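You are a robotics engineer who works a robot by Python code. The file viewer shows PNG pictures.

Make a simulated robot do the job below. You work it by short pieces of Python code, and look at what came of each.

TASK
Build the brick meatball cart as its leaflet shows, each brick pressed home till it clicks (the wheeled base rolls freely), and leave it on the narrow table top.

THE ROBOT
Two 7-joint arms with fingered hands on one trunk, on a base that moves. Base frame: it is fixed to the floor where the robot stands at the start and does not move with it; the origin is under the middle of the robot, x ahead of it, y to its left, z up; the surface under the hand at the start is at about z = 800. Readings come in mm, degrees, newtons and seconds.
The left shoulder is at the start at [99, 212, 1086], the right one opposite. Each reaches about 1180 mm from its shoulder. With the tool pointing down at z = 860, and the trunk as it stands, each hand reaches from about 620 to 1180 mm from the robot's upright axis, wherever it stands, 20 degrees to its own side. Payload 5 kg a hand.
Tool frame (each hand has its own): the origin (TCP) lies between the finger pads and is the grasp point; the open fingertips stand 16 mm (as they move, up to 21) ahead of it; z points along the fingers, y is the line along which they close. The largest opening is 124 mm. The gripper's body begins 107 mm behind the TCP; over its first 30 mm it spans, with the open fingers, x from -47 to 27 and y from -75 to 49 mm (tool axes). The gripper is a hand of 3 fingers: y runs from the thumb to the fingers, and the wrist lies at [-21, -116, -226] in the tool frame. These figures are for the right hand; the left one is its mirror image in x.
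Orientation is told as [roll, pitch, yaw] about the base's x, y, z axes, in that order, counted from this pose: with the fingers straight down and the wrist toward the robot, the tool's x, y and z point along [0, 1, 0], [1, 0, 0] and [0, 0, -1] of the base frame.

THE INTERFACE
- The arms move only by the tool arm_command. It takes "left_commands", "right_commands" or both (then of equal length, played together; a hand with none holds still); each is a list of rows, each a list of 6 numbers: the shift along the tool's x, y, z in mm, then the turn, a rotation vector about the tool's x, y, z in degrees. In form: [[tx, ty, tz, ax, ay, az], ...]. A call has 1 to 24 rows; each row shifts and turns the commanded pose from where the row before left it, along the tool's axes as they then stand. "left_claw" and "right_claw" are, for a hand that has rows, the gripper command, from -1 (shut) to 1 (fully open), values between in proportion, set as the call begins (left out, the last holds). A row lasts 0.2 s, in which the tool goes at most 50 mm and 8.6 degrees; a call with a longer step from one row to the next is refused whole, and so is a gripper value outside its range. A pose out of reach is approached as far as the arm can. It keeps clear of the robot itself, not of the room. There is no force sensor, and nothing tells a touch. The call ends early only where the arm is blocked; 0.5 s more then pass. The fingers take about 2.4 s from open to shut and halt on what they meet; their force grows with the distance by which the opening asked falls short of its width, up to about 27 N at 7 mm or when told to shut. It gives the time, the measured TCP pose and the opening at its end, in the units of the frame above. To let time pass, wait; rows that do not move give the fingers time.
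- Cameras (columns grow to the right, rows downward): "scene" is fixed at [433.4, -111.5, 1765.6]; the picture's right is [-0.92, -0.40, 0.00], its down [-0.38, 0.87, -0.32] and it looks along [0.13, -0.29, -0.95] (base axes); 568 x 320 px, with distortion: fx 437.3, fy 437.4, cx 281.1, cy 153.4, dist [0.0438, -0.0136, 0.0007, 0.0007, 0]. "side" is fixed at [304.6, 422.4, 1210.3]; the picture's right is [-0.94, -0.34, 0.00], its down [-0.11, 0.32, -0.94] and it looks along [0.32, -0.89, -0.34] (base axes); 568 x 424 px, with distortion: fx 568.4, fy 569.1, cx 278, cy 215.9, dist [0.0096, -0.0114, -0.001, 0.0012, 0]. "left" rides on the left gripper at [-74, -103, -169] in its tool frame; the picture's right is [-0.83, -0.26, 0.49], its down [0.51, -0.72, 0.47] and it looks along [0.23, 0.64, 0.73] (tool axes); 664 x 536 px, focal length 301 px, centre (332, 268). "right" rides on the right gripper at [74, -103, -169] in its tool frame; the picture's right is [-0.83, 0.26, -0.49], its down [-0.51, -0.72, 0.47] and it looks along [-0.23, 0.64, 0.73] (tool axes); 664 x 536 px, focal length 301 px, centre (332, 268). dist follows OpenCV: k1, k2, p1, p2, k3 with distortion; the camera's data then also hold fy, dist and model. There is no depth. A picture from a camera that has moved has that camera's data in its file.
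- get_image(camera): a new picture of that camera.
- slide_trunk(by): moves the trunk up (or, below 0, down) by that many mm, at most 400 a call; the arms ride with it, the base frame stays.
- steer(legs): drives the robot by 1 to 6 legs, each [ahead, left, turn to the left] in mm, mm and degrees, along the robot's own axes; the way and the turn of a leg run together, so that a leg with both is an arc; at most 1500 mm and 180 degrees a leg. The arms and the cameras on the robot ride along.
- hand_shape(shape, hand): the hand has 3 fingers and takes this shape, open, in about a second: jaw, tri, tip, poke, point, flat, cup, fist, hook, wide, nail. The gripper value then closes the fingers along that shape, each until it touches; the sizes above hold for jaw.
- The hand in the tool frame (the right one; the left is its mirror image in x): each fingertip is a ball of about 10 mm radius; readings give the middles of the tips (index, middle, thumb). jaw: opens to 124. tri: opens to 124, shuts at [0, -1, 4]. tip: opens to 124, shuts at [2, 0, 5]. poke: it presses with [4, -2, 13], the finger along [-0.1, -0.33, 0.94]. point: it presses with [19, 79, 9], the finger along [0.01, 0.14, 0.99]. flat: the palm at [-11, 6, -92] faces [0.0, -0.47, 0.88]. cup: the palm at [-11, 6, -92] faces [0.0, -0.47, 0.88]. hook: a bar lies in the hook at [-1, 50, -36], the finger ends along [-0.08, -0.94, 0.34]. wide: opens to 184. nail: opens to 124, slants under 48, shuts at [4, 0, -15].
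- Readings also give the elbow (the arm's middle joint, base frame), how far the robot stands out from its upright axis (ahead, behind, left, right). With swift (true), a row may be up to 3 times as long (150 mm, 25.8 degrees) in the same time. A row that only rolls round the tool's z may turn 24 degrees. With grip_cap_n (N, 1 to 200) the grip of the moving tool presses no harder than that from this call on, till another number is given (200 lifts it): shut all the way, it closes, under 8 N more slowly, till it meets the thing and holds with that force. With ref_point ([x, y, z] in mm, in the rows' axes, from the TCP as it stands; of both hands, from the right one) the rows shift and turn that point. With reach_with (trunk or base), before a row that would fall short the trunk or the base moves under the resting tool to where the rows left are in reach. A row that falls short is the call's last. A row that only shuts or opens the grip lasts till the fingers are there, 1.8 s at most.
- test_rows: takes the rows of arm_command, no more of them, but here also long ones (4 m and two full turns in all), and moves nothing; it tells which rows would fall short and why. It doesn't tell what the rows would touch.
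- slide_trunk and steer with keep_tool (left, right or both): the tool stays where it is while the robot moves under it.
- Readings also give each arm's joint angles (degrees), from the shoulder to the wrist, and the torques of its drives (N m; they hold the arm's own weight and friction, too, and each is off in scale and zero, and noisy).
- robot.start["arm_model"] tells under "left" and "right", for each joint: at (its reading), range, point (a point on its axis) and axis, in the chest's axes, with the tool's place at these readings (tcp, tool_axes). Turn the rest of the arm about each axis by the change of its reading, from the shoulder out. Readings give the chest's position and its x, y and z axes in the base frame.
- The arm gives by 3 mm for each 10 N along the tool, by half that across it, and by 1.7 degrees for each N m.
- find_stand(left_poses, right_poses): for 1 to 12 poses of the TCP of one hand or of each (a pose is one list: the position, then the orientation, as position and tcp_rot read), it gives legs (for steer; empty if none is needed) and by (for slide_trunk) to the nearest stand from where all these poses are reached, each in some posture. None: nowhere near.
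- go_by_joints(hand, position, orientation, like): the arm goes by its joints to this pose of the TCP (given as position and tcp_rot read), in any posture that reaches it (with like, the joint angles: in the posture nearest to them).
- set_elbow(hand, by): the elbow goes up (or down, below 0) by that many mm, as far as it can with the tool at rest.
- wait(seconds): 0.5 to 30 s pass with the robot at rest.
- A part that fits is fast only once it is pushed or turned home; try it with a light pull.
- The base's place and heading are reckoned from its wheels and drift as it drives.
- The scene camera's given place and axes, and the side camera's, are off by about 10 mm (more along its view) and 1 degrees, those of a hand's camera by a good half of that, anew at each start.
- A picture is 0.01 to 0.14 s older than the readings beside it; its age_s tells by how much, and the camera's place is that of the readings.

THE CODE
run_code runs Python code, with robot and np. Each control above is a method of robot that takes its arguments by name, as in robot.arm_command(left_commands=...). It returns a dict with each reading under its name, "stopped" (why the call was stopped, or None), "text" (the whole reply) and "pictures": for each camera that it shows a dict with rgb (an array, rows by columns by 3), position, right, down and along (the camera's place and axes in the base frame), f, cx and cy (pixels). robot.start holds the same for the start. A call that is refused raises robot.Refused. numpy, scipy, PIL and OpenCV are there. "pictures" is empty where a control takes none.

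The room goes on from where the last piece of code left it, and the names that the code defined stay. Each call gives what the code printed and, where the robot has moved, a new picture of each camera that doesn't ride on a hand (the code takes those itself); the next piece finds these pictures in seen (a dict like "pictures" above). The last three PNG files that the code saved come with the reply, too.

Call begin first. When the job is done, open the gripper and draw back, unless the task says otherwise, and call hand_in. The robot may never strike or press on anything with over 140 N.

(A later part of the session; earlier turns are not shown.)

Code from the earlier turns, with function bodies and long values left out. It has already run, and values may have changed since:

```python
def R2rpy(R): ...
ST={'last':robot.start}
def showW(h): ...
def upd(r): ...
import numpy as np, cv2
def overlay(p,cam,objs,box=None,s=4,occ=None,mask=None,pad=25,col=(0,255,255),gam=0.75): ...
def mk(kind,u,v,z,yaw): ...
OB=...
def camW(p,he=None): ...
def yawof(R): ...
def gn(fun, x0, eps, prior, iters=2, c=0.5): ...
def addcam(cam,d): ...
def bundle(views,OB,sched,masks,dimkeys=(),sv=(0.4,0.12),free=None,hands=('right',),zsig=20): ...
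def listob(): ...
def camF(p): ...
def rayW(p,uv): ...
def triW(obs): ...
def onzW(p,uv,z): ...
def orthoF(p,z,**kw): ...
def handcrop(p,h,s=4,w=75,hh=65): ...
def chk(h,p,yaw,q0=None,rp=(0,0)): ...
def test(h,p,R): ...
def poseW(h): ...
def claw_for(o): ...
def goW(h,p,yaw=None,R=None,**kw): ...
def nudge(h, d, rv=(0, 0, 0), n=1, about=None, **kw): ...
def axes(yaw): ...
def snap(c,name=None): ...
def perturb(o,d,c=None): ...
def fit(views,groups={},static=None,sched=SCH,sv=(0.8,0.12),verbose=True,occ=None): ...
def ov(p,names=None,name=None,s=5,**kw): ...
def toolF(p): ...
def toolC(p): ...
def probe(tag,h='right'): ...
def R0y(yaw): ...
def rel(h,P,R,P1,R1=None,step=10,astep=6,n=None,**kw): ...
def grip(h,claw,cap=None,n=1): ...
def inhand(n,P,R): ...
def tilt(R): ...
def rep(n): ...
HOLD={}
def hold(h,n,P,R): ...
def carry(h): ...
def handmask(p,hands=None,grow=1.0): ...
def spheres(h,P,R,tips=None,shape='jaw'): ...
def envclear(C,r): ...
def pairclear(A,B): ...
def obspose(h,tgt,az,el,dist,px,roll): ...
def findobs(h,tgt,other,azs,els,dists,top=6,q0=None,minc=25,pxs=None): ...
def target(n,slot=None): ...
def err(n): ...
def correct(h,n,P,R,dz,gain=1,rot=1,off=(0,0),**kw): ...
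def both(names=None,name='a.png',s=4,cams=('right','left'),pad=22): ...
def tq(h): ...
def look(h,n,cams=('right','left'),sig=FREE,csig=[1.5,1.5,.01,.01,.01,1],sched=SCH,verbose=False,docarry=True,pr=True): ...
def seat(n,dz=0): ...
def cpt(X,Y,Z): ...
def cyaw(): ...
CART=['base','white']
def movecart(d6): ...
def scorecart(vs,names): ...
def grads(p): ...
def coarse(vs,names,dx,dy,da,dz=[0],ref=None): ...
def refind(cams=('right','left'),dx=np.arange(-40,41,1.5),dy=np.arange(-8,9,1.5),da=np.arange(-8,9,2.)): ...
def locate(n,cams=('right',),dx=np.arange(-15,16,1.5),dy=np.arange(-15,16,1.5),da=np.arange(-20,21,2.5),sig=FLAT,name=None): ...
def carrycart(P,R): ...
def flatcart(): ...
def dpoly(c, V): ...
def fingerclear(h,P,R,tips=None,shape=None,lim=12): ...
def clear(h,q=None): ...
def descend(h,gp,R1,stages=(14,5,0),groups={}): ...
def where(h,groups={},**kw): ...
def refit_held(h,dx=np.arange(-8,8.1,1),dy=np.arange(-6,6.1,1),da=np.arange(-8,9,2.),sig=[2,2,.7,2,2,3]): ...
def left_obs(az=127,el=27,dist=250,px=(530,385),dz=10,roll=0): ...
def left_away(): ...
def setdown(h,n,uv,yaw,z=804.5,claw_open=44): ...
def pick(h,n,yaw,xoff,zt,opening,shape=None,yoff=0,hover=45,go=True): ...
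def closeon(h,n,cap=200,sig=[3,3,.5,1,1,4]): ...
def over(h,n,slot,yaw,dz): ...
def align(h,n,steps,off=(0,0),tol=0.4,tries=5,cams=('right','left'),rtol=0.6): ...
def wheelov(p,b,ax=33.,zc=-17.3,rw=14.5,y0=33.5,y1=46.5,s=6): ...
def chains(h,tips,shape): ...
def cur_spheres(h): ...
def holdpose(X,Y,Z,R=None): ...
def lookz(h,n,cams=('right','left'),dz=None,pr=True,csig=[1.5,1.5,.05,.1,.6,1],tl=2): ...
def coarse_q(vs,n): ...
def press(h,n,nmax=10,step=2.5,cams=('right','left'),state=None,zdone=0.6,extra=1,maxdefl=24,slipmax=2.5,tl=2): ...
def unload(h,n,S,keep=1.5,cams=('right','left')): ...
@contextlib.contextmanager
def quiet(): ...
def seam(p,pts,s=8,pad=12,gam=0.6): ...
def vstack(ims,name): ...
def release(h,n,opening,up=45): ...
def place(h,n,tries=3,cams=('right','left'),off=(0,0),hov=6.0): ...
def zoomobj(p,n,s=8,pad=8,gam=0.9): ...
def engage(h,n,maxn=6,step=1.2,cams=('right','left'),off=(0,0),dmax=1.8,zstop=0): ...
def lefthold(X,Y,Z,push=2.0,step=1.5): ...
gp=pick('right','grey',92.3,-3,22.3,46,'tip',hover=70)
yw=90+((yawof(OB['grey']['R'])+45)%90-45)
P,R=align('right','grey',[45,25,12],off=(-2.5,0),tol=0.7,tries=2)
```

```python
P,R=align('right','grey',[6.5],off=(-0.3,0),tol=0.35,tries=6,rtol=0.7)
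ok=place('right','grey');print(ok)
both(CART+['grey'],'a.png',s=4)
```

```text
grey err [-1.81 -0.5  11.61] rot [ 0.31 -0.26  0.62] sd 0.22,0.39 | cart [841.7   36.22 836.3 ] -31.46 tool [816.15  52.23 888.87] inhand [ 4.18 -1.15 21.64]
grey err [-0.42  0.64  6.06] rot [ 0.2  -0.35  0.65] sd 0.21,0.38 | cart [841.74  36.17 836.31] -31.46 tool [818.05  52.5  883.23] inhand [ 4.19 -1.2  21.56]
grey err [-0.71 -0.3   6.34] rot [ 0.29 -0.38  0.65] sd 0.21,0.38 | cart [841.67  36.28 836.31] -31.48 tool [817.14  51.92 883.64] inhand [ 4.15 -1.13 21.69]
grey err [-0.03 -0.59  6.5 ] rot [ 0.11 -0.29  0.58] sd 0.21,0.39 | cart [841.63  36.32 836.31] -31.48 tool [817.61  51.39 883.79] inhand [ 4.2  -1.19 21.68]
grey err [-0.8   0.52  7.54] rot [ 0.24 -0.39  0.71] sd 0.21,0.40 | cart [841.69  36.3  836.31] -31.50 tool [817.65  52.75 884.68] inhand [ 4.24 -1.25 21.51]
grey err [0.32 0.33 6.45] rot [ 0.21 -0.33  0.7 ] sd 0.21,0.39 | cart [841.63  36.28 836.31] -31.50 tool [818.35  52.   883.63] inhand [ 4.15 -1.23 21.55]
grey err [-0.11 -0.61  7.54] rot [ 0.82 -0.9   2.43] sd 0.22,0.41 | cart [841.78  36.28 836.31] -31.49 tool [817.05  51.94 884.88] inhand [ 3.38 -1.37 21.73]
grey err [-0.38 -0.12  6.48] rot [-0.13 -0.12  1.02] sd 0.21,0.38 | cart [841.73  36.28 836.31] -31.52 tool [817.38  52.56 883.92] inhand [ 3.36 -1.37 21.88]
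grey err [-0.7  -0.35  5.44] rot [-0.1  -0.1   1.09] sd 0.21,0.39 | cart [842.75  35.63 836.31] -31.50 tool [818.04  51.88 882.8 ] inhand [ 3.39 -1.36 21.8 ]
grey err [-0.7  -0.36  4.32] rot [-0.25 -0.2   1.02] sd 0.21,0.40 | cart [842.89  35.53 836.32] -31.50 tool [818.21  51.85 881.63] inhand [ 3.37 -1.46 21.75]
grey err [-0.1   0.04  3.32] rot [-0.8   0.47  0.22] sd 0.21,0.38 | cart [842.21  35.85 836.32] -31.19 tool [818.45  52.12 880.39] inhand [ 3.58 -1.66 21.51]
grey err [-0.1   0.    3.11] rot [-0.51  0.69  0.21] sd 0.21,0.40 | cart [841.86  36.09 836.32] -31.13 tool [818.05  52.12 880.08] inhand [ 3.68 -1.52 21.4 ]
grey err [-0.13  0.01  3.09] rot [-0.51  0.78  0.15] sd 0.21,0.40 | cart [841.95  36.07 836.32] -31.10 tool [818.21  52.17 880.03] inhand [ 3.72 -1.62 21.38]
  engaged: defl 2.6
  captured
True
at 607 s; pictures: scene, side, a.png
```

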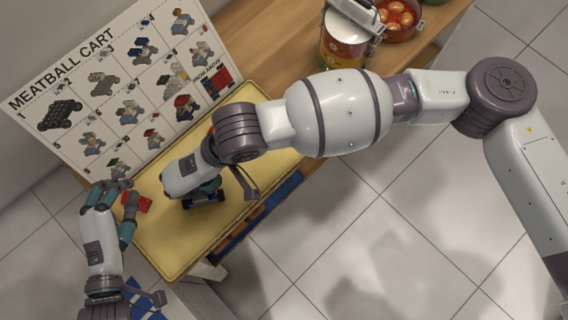

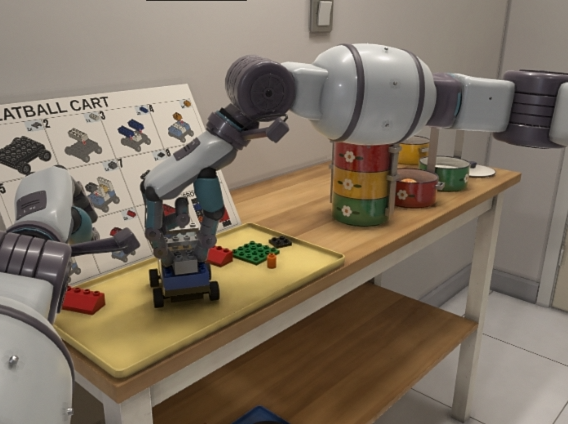

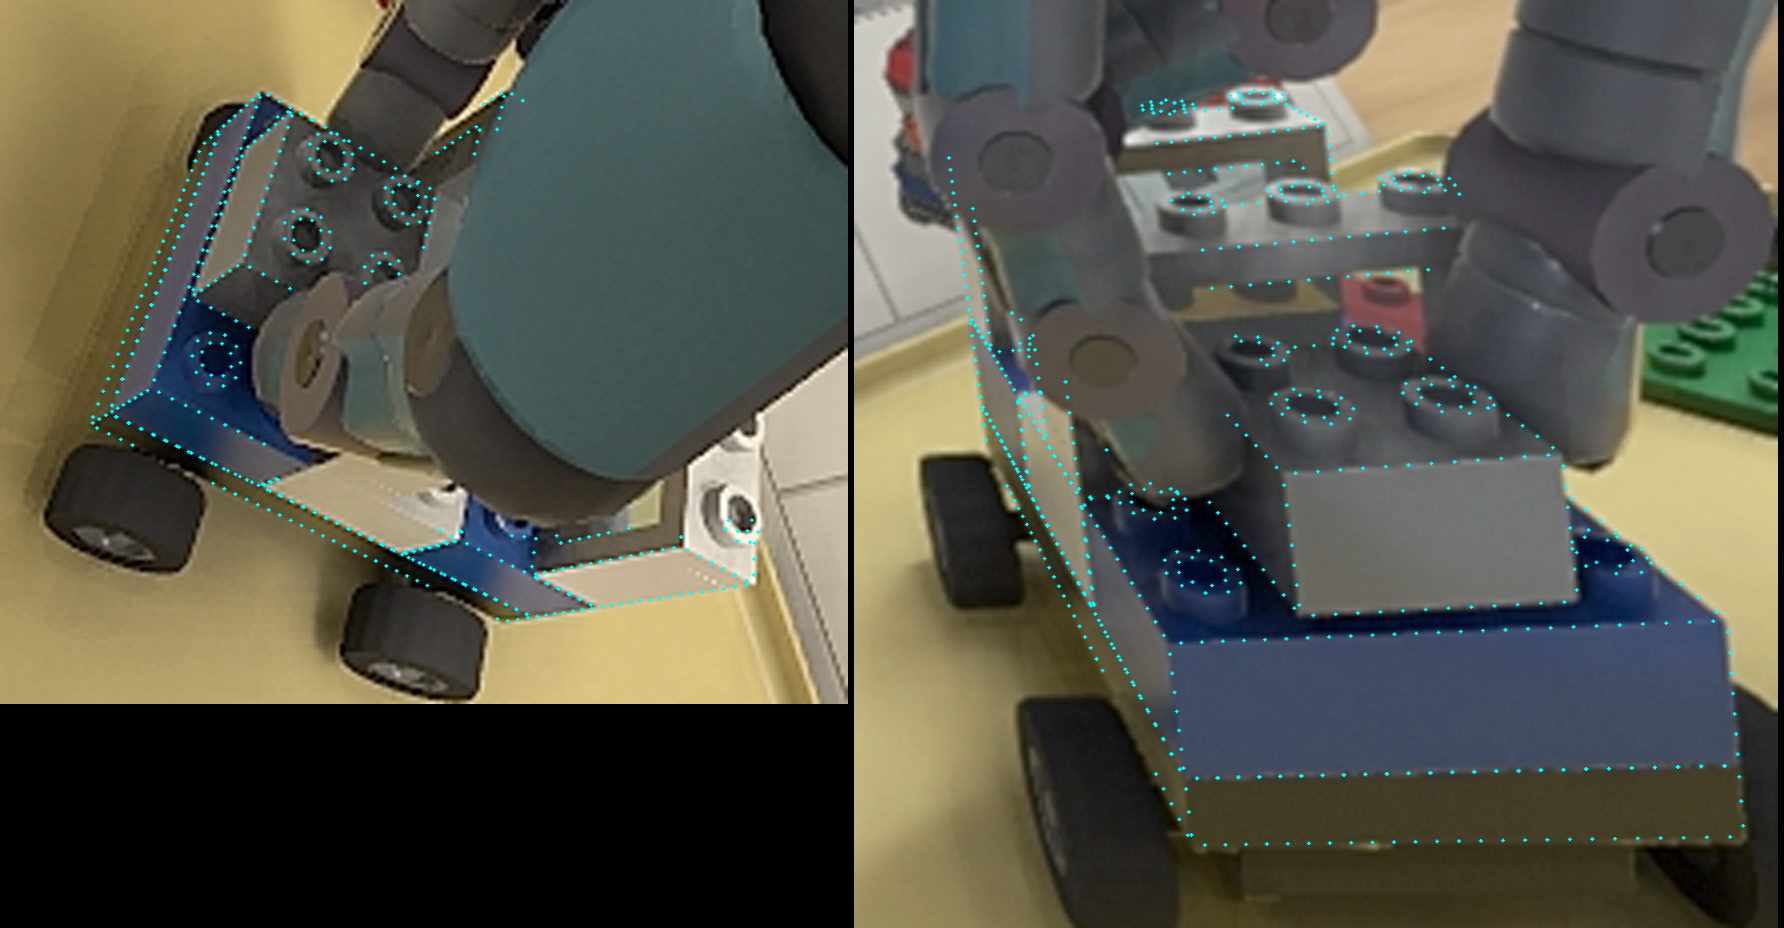

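```python
S=press('right','grey',nmax=8,step=2.0,zdone=0.6,extra=2,maxdefl=13)
both(CART+['grey'],'a.png',s=4)
```

```text
grey z 2.84 xy [-0.02  0.01] rot [-0.72  0.91  0.04] sd 0.13 | cart [841.82  36.21 836.32] -31.05 tilt [-0.01  0.01] tool [818.24  52.24 879.71] [ 3.77 -1.68 21.3 ]
     defl 1.7 dtq -3.1 [[2.3, 19.9, 5.7], [0.1, -25.1, 3.1]]
grey z 1.83 xy [-0.01  0.02] rot [-0.85  1.63 -0.01] sd 0.13 | cart [841.12  36.75 836.32] -31.02 tilt [-0.01  0.01] tool [817.79  52.42 878.4 ] [ 4.16 -1.51 20.99]
     defl 2.4 dtq -4.3 [[2.3, 21.5, 4.7], [0.9, -23.7, 3.2]]
grey z 0.22 xy [-0. -0.] rot [-0.82 -0.02  0.01] sd 0.13 | cart [841.47  36.5  836.32] -30.98 tilt [-0.01  0.01] tool [817.76  52.45 876.74] [ 3.67 -1.6  20.95]
     defl 2.7 dtq -4.4 [[2.3, 21.5, 4.7], [0.9, -23.7, 3.2]]
grey z 0.05 xy [-0.01  0.  ] rot [-0.29  0.06  0.  ] sd 0.14 | cart [841.49  36.5  836.32] -31.02 tilt [-0.01  0.01] tool [817.61  52.24 876.4 ] [ 3.68 -1.37 20.77]
     defl 4.4 dtq -8.7 [[2.3, 21.5, 4.7], [0.9, -23.7, 3.2]]
grey z 0.06 xy [-0.02 -0.01] rot [-0.21  0.08  0.03] sd 0.13 | cart [840.98  36.68 836.33] -30.97 tilt [-0.01  0.02] tool [817.21  52.52 876.13] [ 3.73 -1.58 20.48]
     defl 6.1 dtq -12.1 [[1.9, 19.9, 4.7], [0.0, -25.4, 2.4]]
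at 610 s; pictures: scene, side, a.png
```

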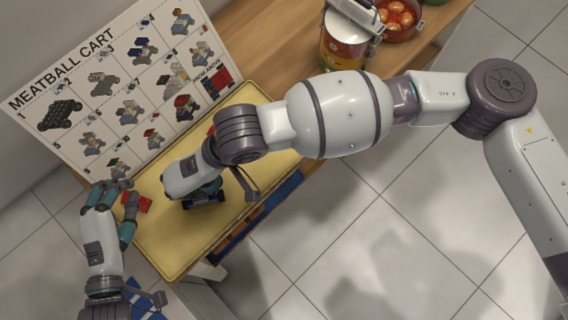

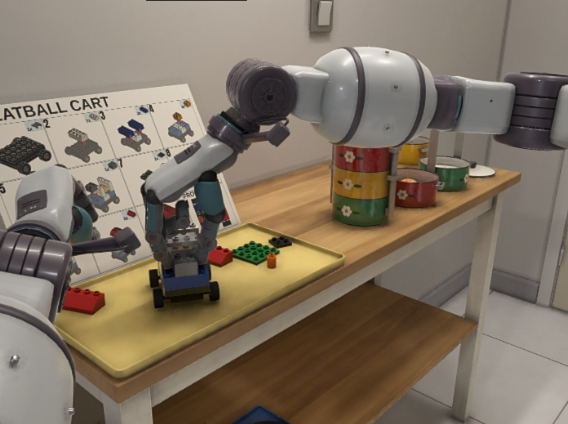

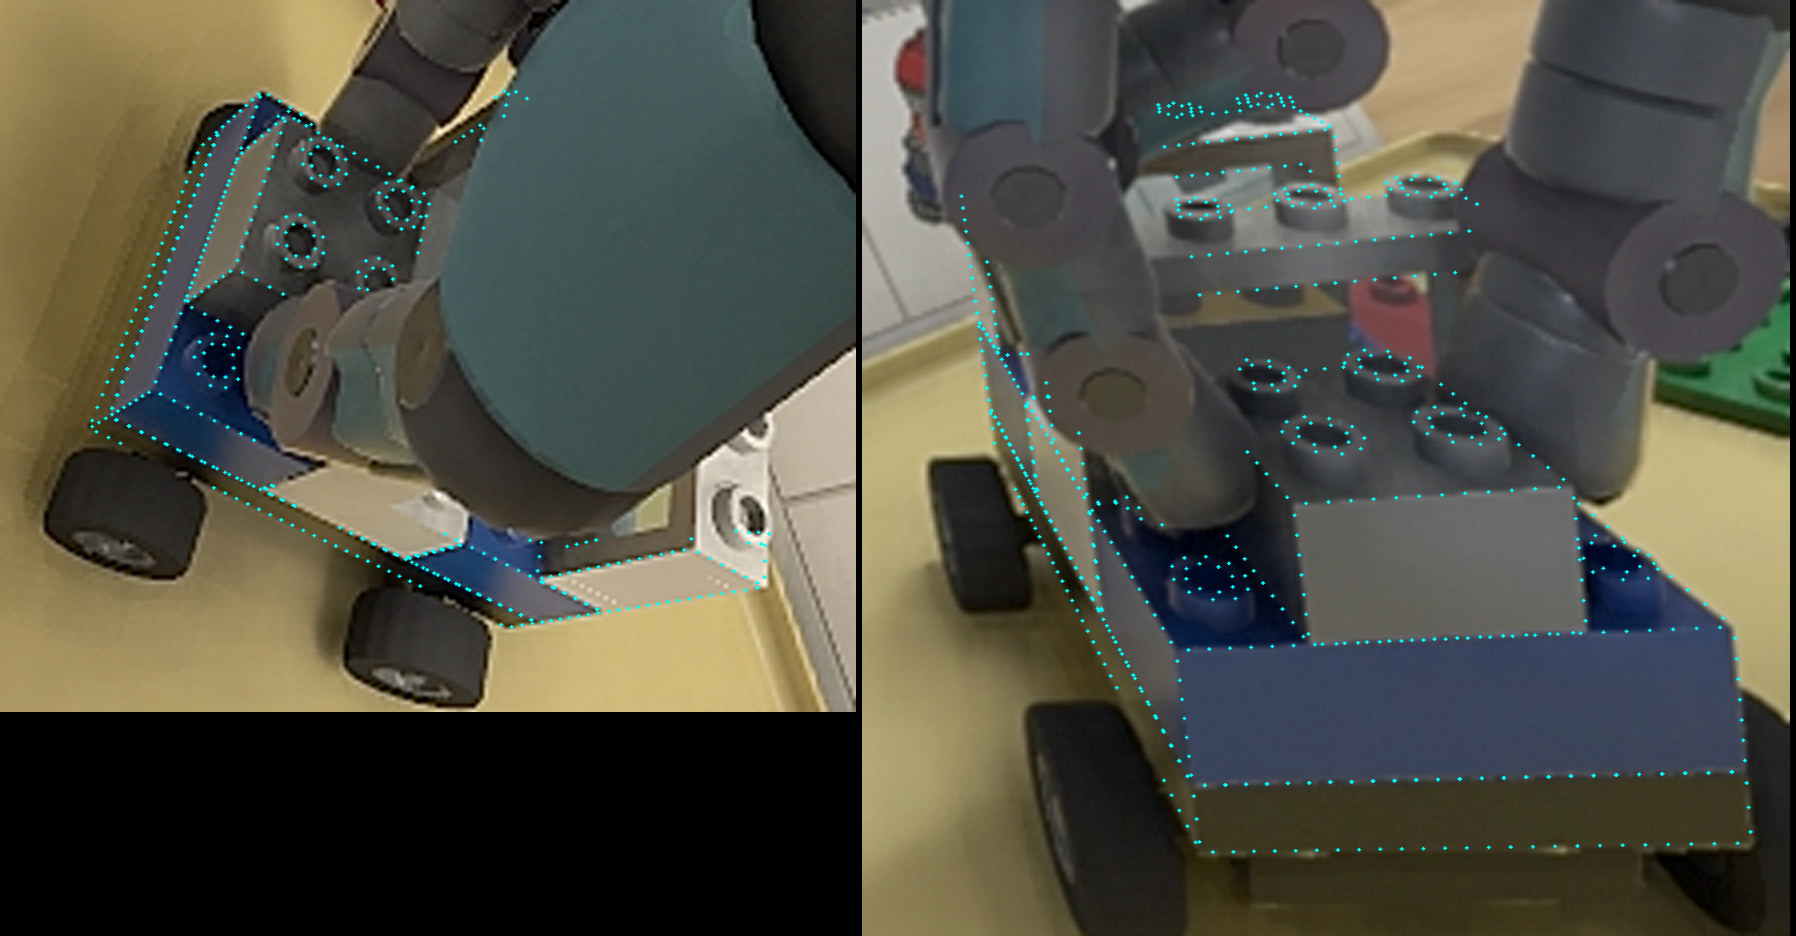

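```python
S=press('right','grey',nmax=1,step=1.5,state=S,zdone=0.6,extra=9,maxdefl=13)
S['pre']=2.6
unload('right','grey',S)
def release2(h,n,opening,up=45,dX=-3):
    grip(h,claw_for(opening),200);HOLD.pop(h);nudge(h,OB['base']['R']@[dX,0,1.5],n=1);nudge(h,[0,0,up],n=4);seat(n)
    if n not in CART:CART.append(n)
    flatcart();P,R=look(h,n);flatcart();return P,R
release2('right','grey',46,up=55)
both(CART,'a.png',s=4)
```

```text
grey z 0.07 xy [-0.02 -0.01] rot [-0.2   0.09  0.03] sd 0.13 | cart [841.31  36.57 836.33] -30.99 tilt [-0.01  0.03] tool [817.6   52.5  876.01] [ 3.73 -1.67 20.34]
     defl 7.5 dtq -14.0 [[1.9, 19.9, 4.7], [0.0, -25.4, 2.4]]
grey z 0.01 xy [-0.01 -0.01] rot [-0.3   0.14 -0.  ] sd 0.13 | cart [841.82  36.32 836.34] -30.99 tilt [-0.01  0.03] tool [818.23  52.37 876.65] [ 3.74 -1.74 21.05]
 grip 46.2 [[-0.4, 33.1, 4.9], [-11.6, -5.1, -58.3], [-0.4, -33.3, 4.4]]
grey err [-0.12  0.02  0.2 ] rot [-0.18 -0.05  0.09] sd 0.19,0.38 | cart [842.28  36.   836.3 ] -30.96 tool [816.6   54.47 930.17]
at 615 s; pictures: scene, side, a.png
```

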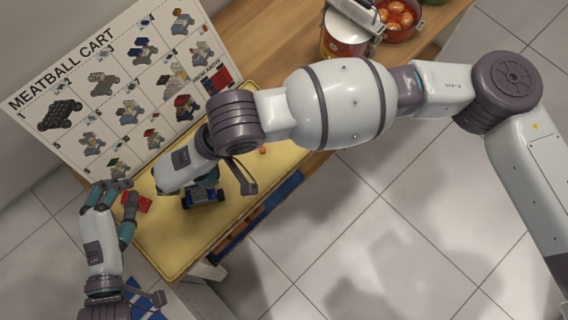

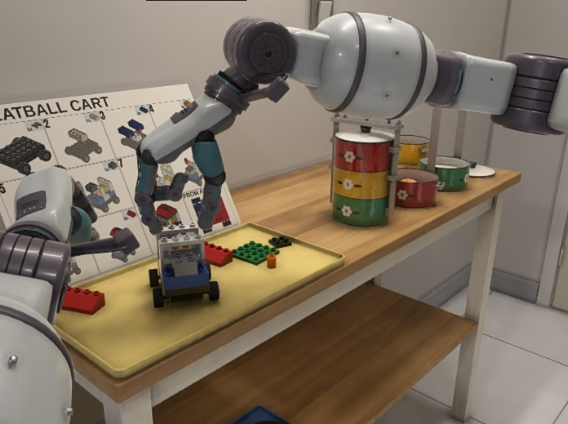

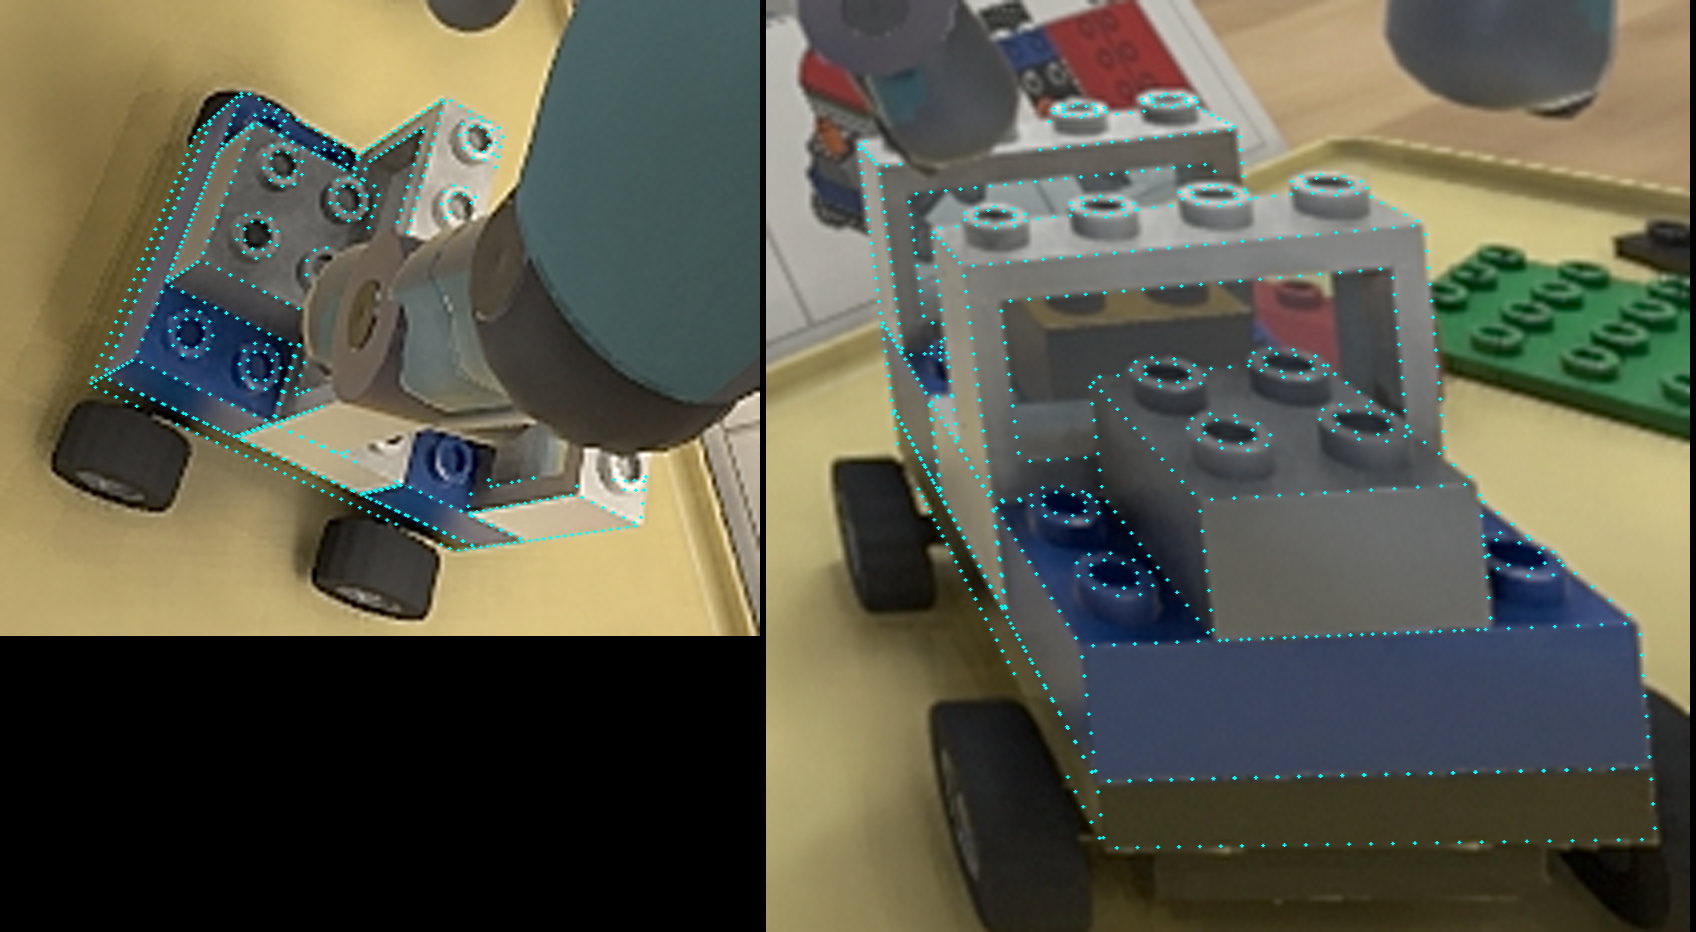

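```python
q=chk('right',[850,-80,930],5);q=chk('right',[860,-203,880],-17,q0=q);q=chk('right',[860,-203,820],-17,q0=q)
goW('right',[830,10,950],35);goW('right',[850,-80,935],0);print(clear('right'));showW('right')
```

```text
right [850, -80, 930] 5 [123.  38. -77.  99.  58. -80.  56.] err 0.0 margin 35 elb [ 496. -474. 1071.] [114. 197.]
right [860, -203, 880] -17 [121.  45. -81. 100.  52. -84.  71.] err 0.0 margin 31 elb [ 457. -525. 1060.] [ 77. 167.]
right [860, -203, 820] -17 [115.  45. -80. 100.  48. -81.  72.] err 0.0 margin 34 elb [ 453. -524. 1025.] [ 68. 114.]
[131. 217.]
right t 617.4 W [850.91 -79.79 933.8 ] [-0.4 -0.2  0.4] open 46.0 q [130, 38, -87, 99, 61, -78, 64] elb [ 497. -474. 1120.]
at 617 s; pictures: scene, side
```

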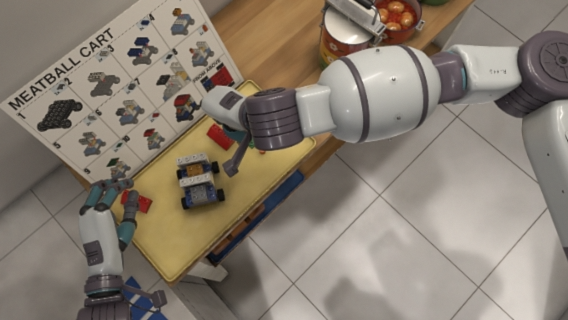

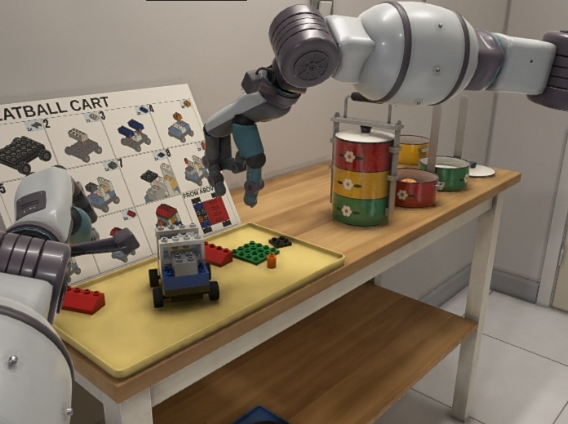

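```python
gp=pick('right','black',-17,2,16.5,42,'tip',hover=45)
print(gp,clear('right'))
both(['black','green'],'a.png',cams=('right',),s=4,pad=60)
```

```text
grip 39.9 [[0.9, 31.2, 4.8], [-13.0, -4.2, -56.9], [-0.5, -31.1, 3.4]]
right t 621.0 W [ 858.75 -200.38  856.9 ] [  0.   0. -17.] open 39.8 q [127, 46, -91, 100, 55, -78, 76] elb [ 459. -525. 1085.]
 coarse black [0. 0. 0. 0.] 637.0 465.0
 fit {'black': ['114:0.19']}
   black d [ 0.15 -0.34 -0.   -0.    0.   -0.3 ] sd [0.16 0.17 0.01 0.01 0.01 0.62]
   dv [[-0.05, -1.51, 0.37, -0.09, 0.0, -0.05]]
  black [ 860.55 -203.36  804.46] yaw -20.24 tilt [-0.  0.]
  clear: thumb0:green 11.6,black 5.7,floor 2.1 | index0:black 5.2,rim 5.4,floor 0.5 | index1:rim 6.5 | middle0:floor 63.4
[ 861.13 -201.44  820.96] [ 76. 159.]
at 621 s; pictures: scene, side, a.png
```

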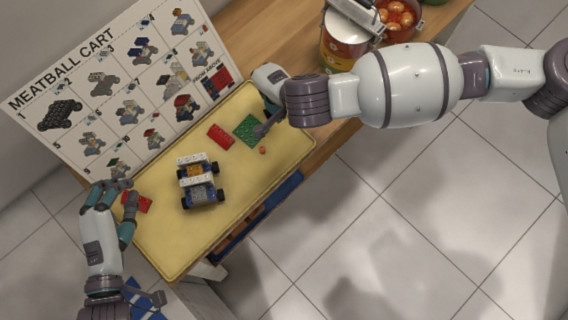

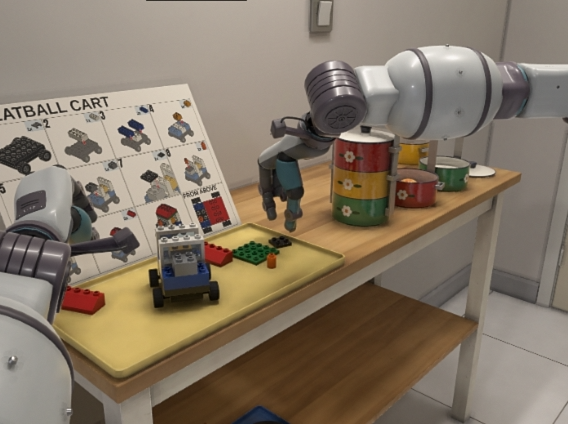

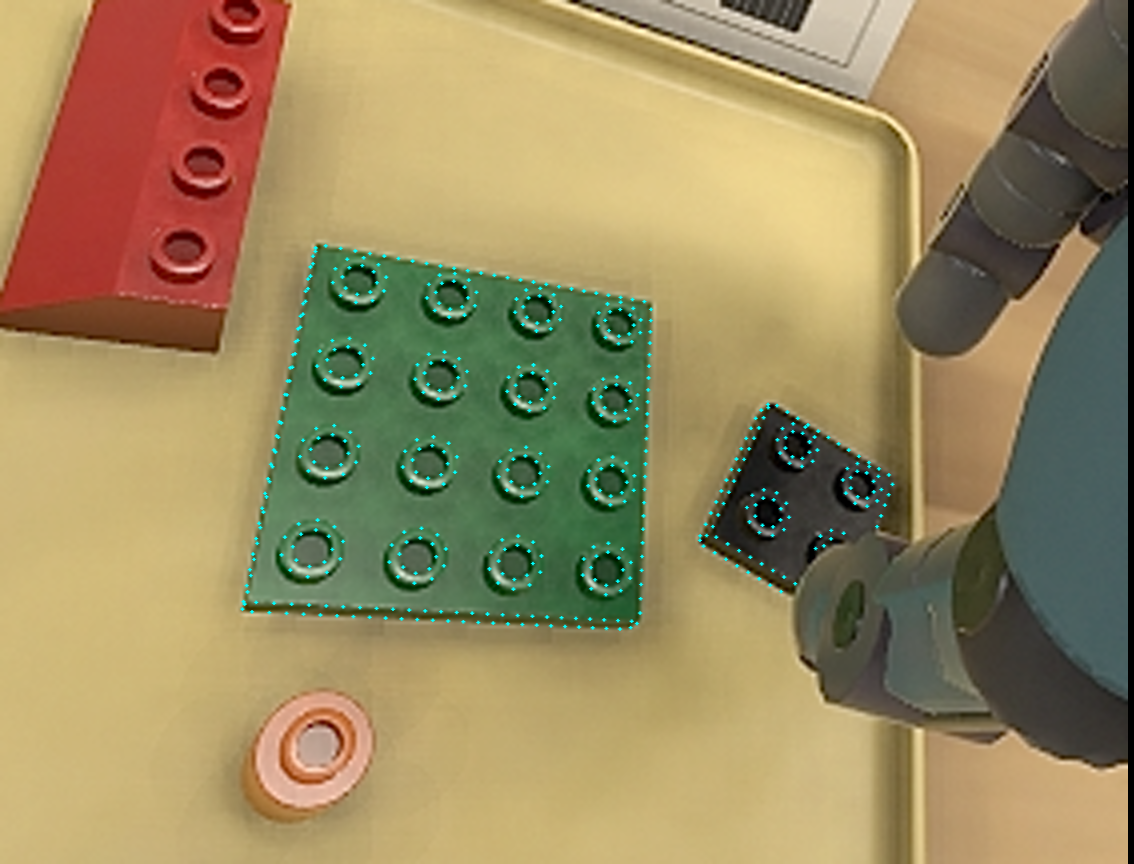

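```python
def touchdown(h,nmax=8,step=1.0,dmax=1.2):
    P,R,_=where(h);z0=P[2];tot=0
    for i in range(nmax):
        nudge(h,[0,0,-step]);tot+=step;P,R,_=where(h);d=tot-(z0-P[2]);print('  z',round(P[2],2),'defl',round(d,1),ST['last'][h+'_fingertips'][0::2])
        if d>dmax:break
    return P,R,d
P,R=descend('right',gp,R0y(-17),stages=(14,5,2))
P,R,d=touchdown('right',nmax=6,dmax=1.4)
both(['black'],'a.png',cams=('right',),s=6,pad=40)
```

```text
at [ 861.12 -201.63  823.  ] [  0.03   0.02 -17.06] want [ 861.13 -201.44  820.96] [ 68. 131.]
  z 822.02 defl 0.0 [[0.9, 30.7, 6.0], [-0.5, -31.1, 3.4]]
  z 821.09 defl 0.1 [[0.6, 30.9, 4.8], [-0.5, -31.1, 3.4]]
  z 821.02 defl 1.0 [[0.6, 30.9, 4.8], [-0.5, -31.1, 3.4]]
  z 820.16 defl 1.2 [[1.1, 30.8, 4.4], [-0.5, -31.1, 3.4]]
  z 820.59 defl 2.6 [[1.1, 30.8, 4.4], [0.3, -31.7, 3.5]]
at 627 s; pictures: scene, side, a.png
```

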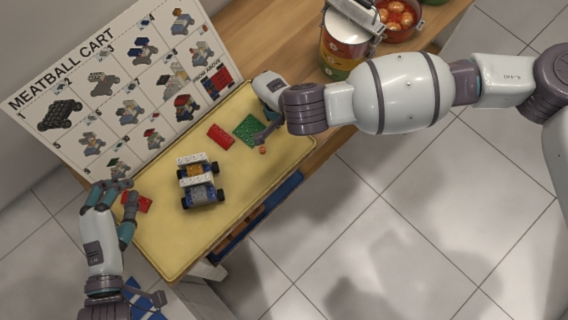

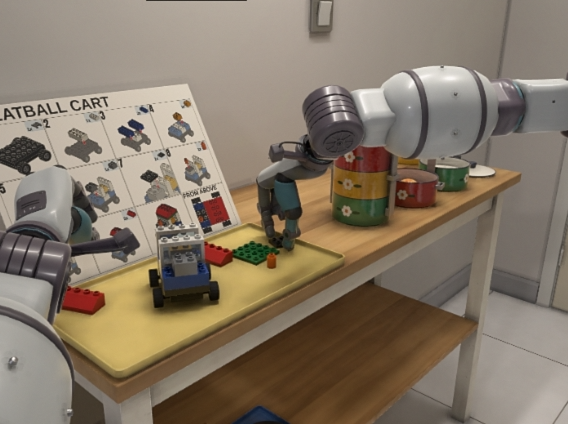

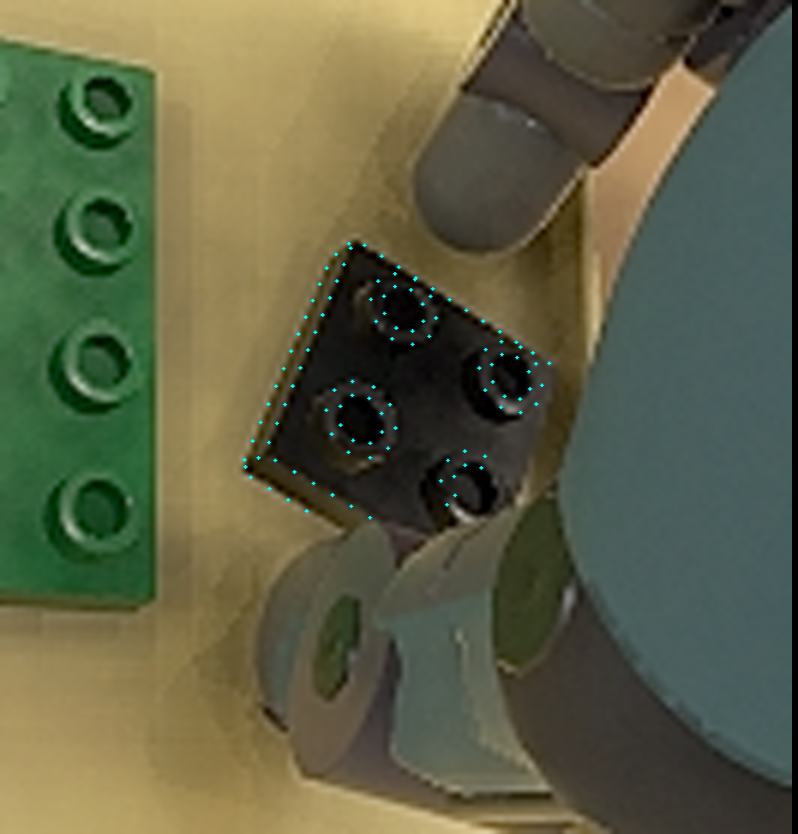

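```python
nudge('right',[0,0,1.6])
grip('right',-1,5,3);grip('right',-1,10,2)
P,R,p=where('right');hold('right','black',P,R);refit_held('right',dx=np.arange(-3,3.1,1),dy=np.arange(-3,3.1,1),sig=[2,2,.3,1,1,3])
nudge('right',[0,0,14],n=5)
P,R=refit_held('right',dx=[-1,0,1],dy=[-1,0,1],da=[0],sig=[2,2,1.5,4,4,3]);print(ST['last']['right_opening'])
both(['black'],'a.png',cams=('right',),s=6,pad=40)
```

```text
grip 19.9 [[1.6, 18.2, 4.1], [-11.8, -3.9, -64.3], [0.0, -23.2, 1.7]]
 grip 20.0 [[1.6, 18.2, 4.1], [-11.0, -3.7, -66.2], [-0.5, -22.3, 3.6]]
 coarse black [-3.  0.  0.  0.] 414.0 219.0
 fit {'black': ['82:0.15']}
   p d [ 0.63 -0.32 -0.   -0.01  0.15  1.46] sd [0.25 0.26 0.3  0.78 0.83 0.59]
   dv [[0.09, -1.5, -0.11, -0.04, 0.02, -0.03]]
  black [ 858.36 -202.64  804.46] yaw -18.78 tilt [-0.02  0.15]
  inhand [-1.89 -2.23 17.11]
 coarse black [1. 1. 0. 0.] 35.0 4.0
 fit {'black': ['38:0.64']}
   p d [-0.04 -0.29  0.07 -1.87  0.28  0.7 ] sd [0.76 0.75 1.32 1.96 2.71 1.07]
   dv [[-0.53, -1.43, -0.03, -0.06, 0.06, -0.02]]
  black [ 859.  -202.2  816.9] yaw -18.07 tilt [-1.9   0.51]
  inhand [-1.21 -1.16 17.04]
2.5
at 631 s; pictures: scene, side, a.png
```

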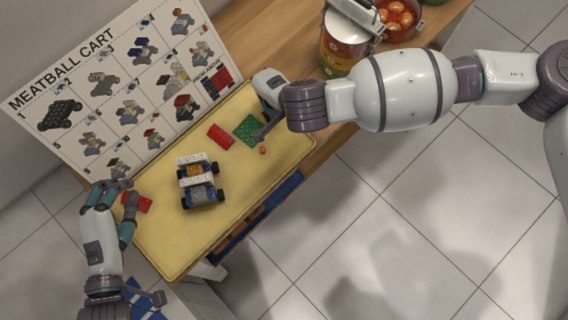

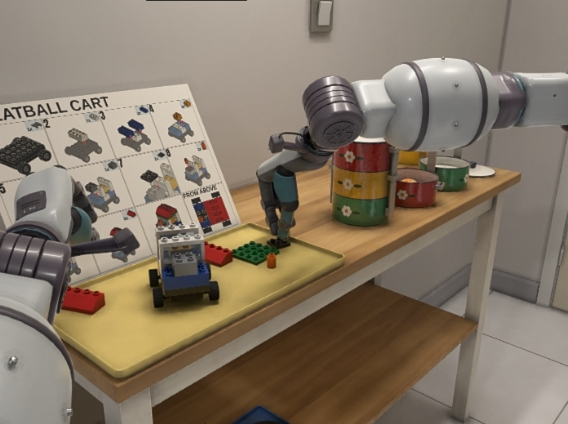

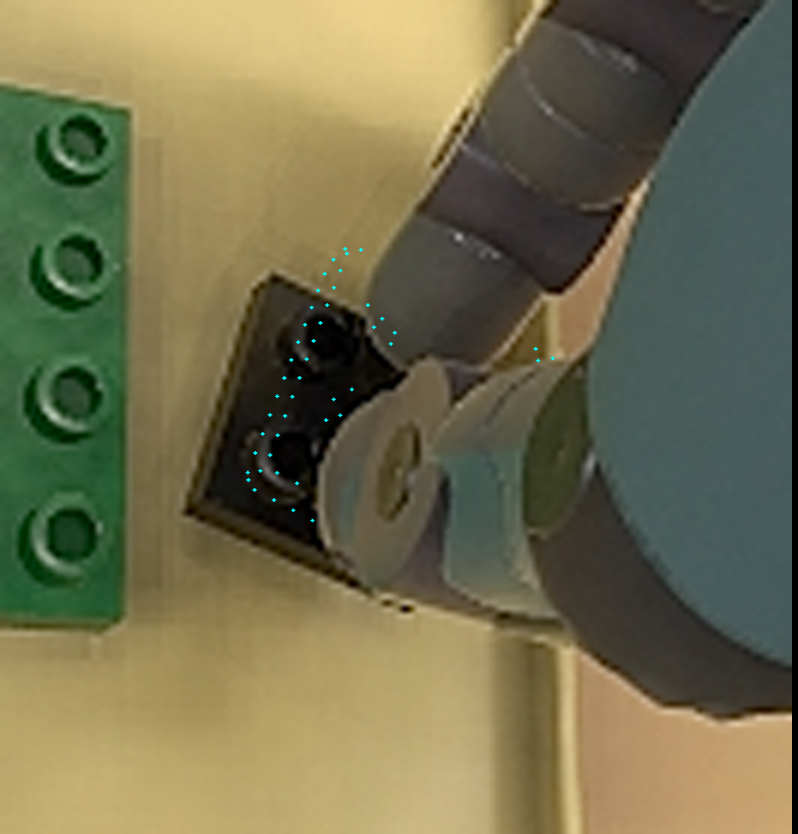

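```python
HOLD.pop('right');OB['black']=mk(OB['black']['kind'],858.4,-202.6,804.46,-18.8)
grip('right',claw_for(43),200,2)
locate('black',dx=np.arange(-5,5.1,1),dy=np.arange(-5,5.1,1),da=np.arange(-8,9,2.))
yw=yawof(OB['black']['R']);ex,ey=axes(yw)
gp=OB['black']['t']+ex*1.5+[0,0,16.3];fingerclear('right',gp,R0y(yw))
P,R=descend('right',gp,R0y(yw),stages=(5,0))
grip('right',claw_for(24),4,3)
P,R,p=where('right');hold('right','black',P,R)
P,R=refit_held('right',dx=np.arange(-3,3.1,1),dy=np.arange(-3,3.1,1),sig=[2,2,.1,.3,.3,3])
c=OB['black']['t'].copy()
nudge('right',[848-c[0],-198-c[1],0],rv=(0,0,2-yawof(OB['black']['R'])),n=10,about=c)
grip('right',claw_for(44),200,2);carry('right');HOLD.pop('right');o=OB['black'];OB['black']=mk(o['kind'],o['t'][0],o['t'][1],804.46,yawof(o['R']))
nudge('right',[0,0,45],n=4)
locate('black',dx=np.arange(-6,6.1,1),dy=np.arange(-6,6.1,1),da=np.arange(-20,21,2.))
both(['black','green'],'a.png',cams=('right',),s=4,pad=40)
```

```text
grip 40.6 [[0.4, 30.8, 4.7], [-12.2, -5.6, -56.5], [0.1, -31.9, 3.5]]
 coarse black [0. 4. 0. 4.] 647.0 142.0
 fit {'black': ['118:0.15']}
   black d [ 0.18  0.1  -0.    0.    0.    1.14] sd [0.16 0.15 0.01 0.01 0.01 0.56]
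   dv [[-0.53, -1.42, -0.07, -0.07, 0.05, -0.01]]
  black [ 859.87 -198.71  804.46] yaw -13.66 tilt [0. 0.]
  clear: thumb0:green 8.8,black 6.3,floor 1.8 | index0:black 5.9,rim 10.9,floor 1.6 | index1:rim 11.9 | middle0:floor 62.8
 at [ 860.67 -197.27  821.03] [ -0.07   0.03 -13.74] want [ 860.23 -197.25  820.76] [ 68. 128.]
 grip 24.4 [[2.7, 19.3, 5.2], [-12.1, -4.2, -66.3], [-0.1, -22.1, 3.7]]
 coarse black [-1.  1.  0.  2.] 428.0 246.0
 fit {'black': ['83:0.16']}
   p d [ 0.17 -0.99 -0.   -0.    0.02 -1.22] sd [0.21 0.17 0.1  0.29 0.29 0.57]
   dv [[-0.69, -2.3, -0.13, -0.1, 0.04, -0.07]]
  black [ 859.28 -198.48  804.39] yaw -12.89 tilt [0.03 0.02]
  inhand [-1.55 -1.01 16.65]
 grip 41.0 [[-1.3, 33.5, 5.5], [-12.7, -4.1, -57.2], [-0.5, -35.7, 3.7]]
 coarse black [ 2. -2.  0. -4.] 669.0 223.0
 fit {'black': ['116:0.24']}
   black d [ 0.53 -0.46 -0.   -0.   -0.    0.13] sd [0.17 0.17 0.01 0.01 0.01 0.68]
   dv [[-1.46, -1.21, 1.39, -0.2, -0.03, 0.02]]
  black [ 851.   -198.17  804.46] yaw -1.83 tilt [-0. -0.]
at 642 s; pictures: scene, side, a.png
```

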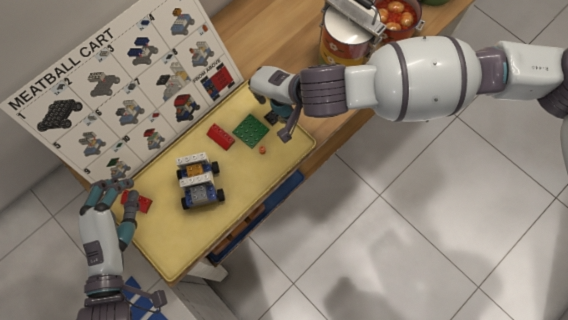

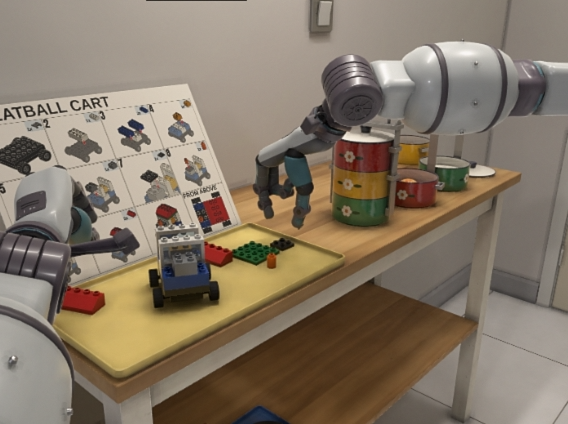

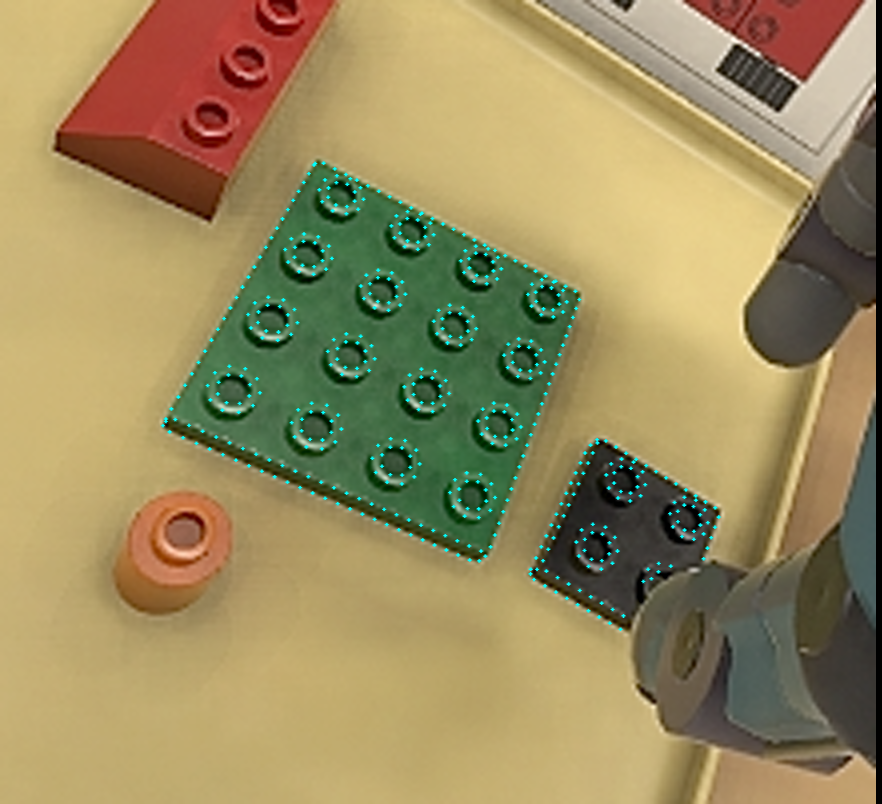

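```python
upd(robot.hand_shape(shape='nail',hand='right'))
grip('right',claw_for(44),200,2)
grip('right',claw_for(44),200,2)
P,R,p=where('right');print(P,R2rpy(R))
both(['black','green'],'a.png',cams=('right',),s=3,pad=130)
```

```text
grip 44.2 [[2.5, 32.1, -15.2], [-13.6, -4.6, -57.3], [3.3, -31.8, -17.8]]
 grip 44.3 [[2.5, 32.1, -15.2], [-13.0, -4.2, -55.6], [3.3, -31.8, -17.8]]
[ 849.31 -196.89  865.19] [-0.48 -0.16  1.  ]
at 645 s; pictures: scene, side, a.png
```

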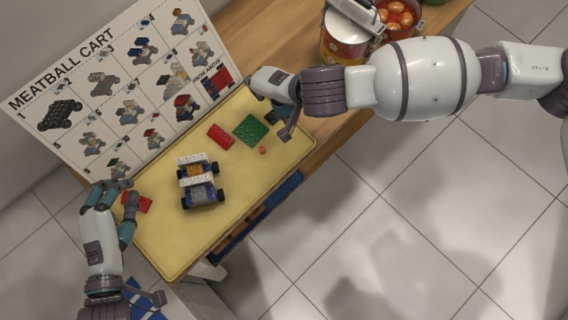

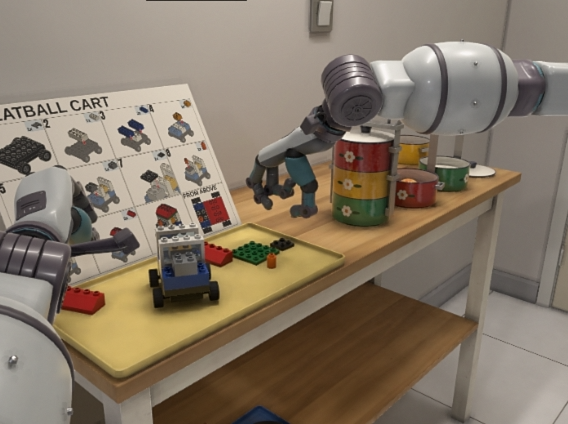

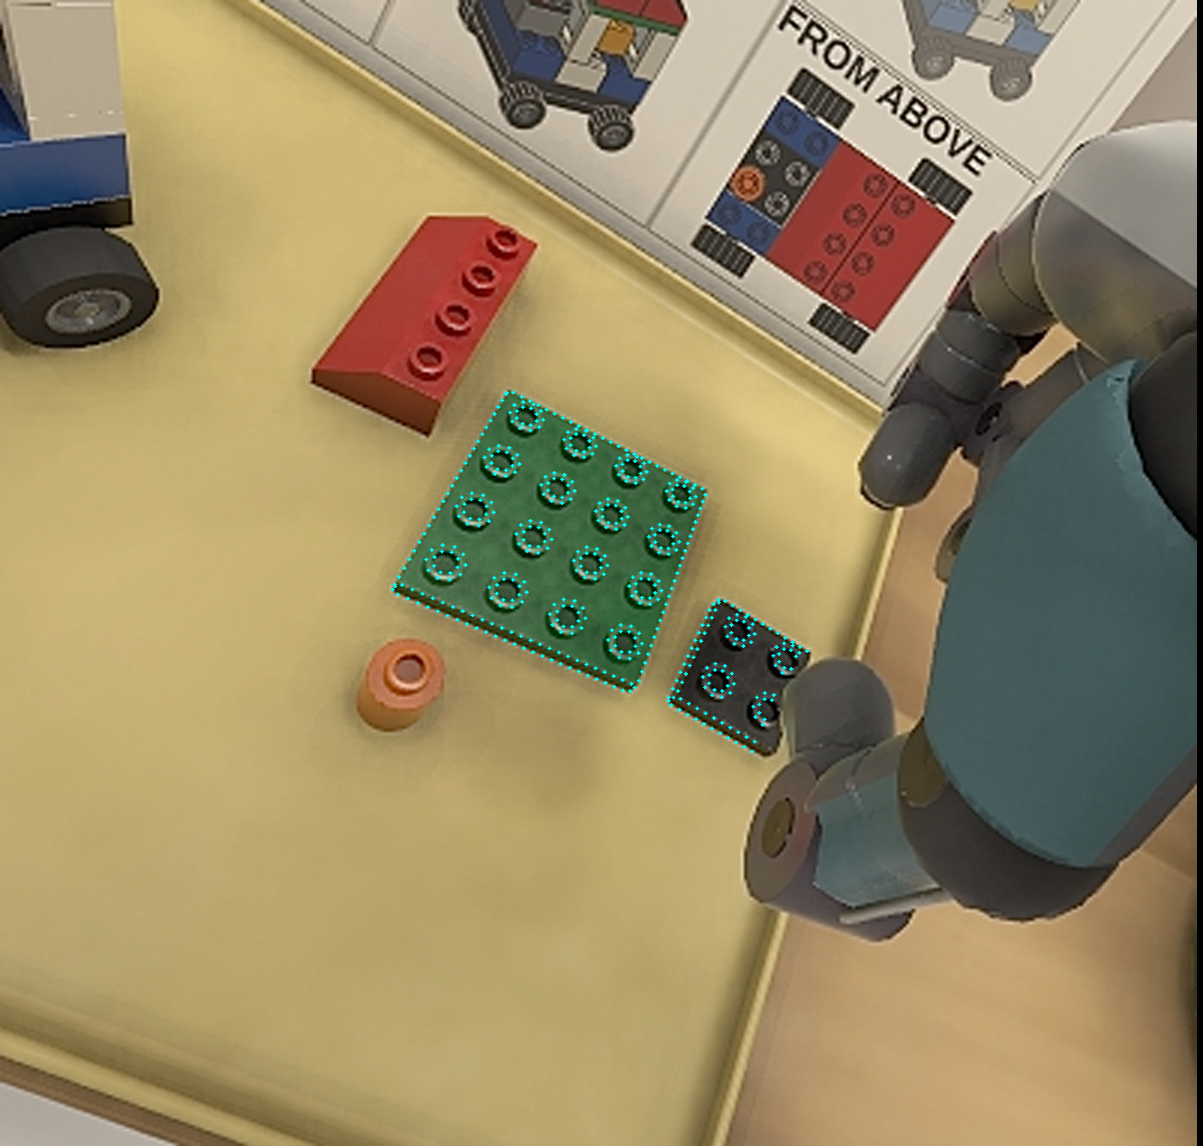

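```python
yw=yawof(OB['black']['R']);ex,ey=axes(yw)
gp=OB['black']['t']+ex*(-5.0)+[0,0,-1];fingerclear('right',gp,R0y(yw))
P,R=descend('right',gp,R0y(yw),stages=(25,8,1.5))
P,R,d=touchdown('right',nmax=9,dmax=1.6)
both(['black'],'a.png',cams=('right',),s=5,pad=60)
```

```text
clear: thumb0:black 8.1,floor 5.8 | index0:black 8.1,floor 4.2 | middle0:floor 44.6
 at [ 850.6  -203.57  804.41] [ 0.28  0.15 -1.61] want [ 850.84 -203.16  803.46] [ 60. 115.]
  z 804.02 defl 0.6 [[2.5, 32.1, -15.2], [3.3, -31.8, -17.8]]
  z 802.63 defl 0.2 [[2.5, 32.1, -15.2], [3.3, -31.8, -17.8]]
  z 802.12 defl 0.7 [[2.5, 32.1, -15.2], [3.3, -31.8, -17.8]]
  z 800.35 defl -0.1 [[2.5, 32.1, -15.2], [3.3, -31.8, -17.8]]
  z 799.56 defl 0.1 [[2.5, 32.1, -15.2], [3.3, -31.8, -17.8]]
  z 799.9 defl 1.5 [[2.5, 32.1, -15.2], [3.3, -31.8, -17.8]]
  z 799.75 defl 2.3 [[2.5, 32.1, -15.2], [3.3, -31.8, -17.8]]
at 652 s; pictures: scene, side, a.png
```

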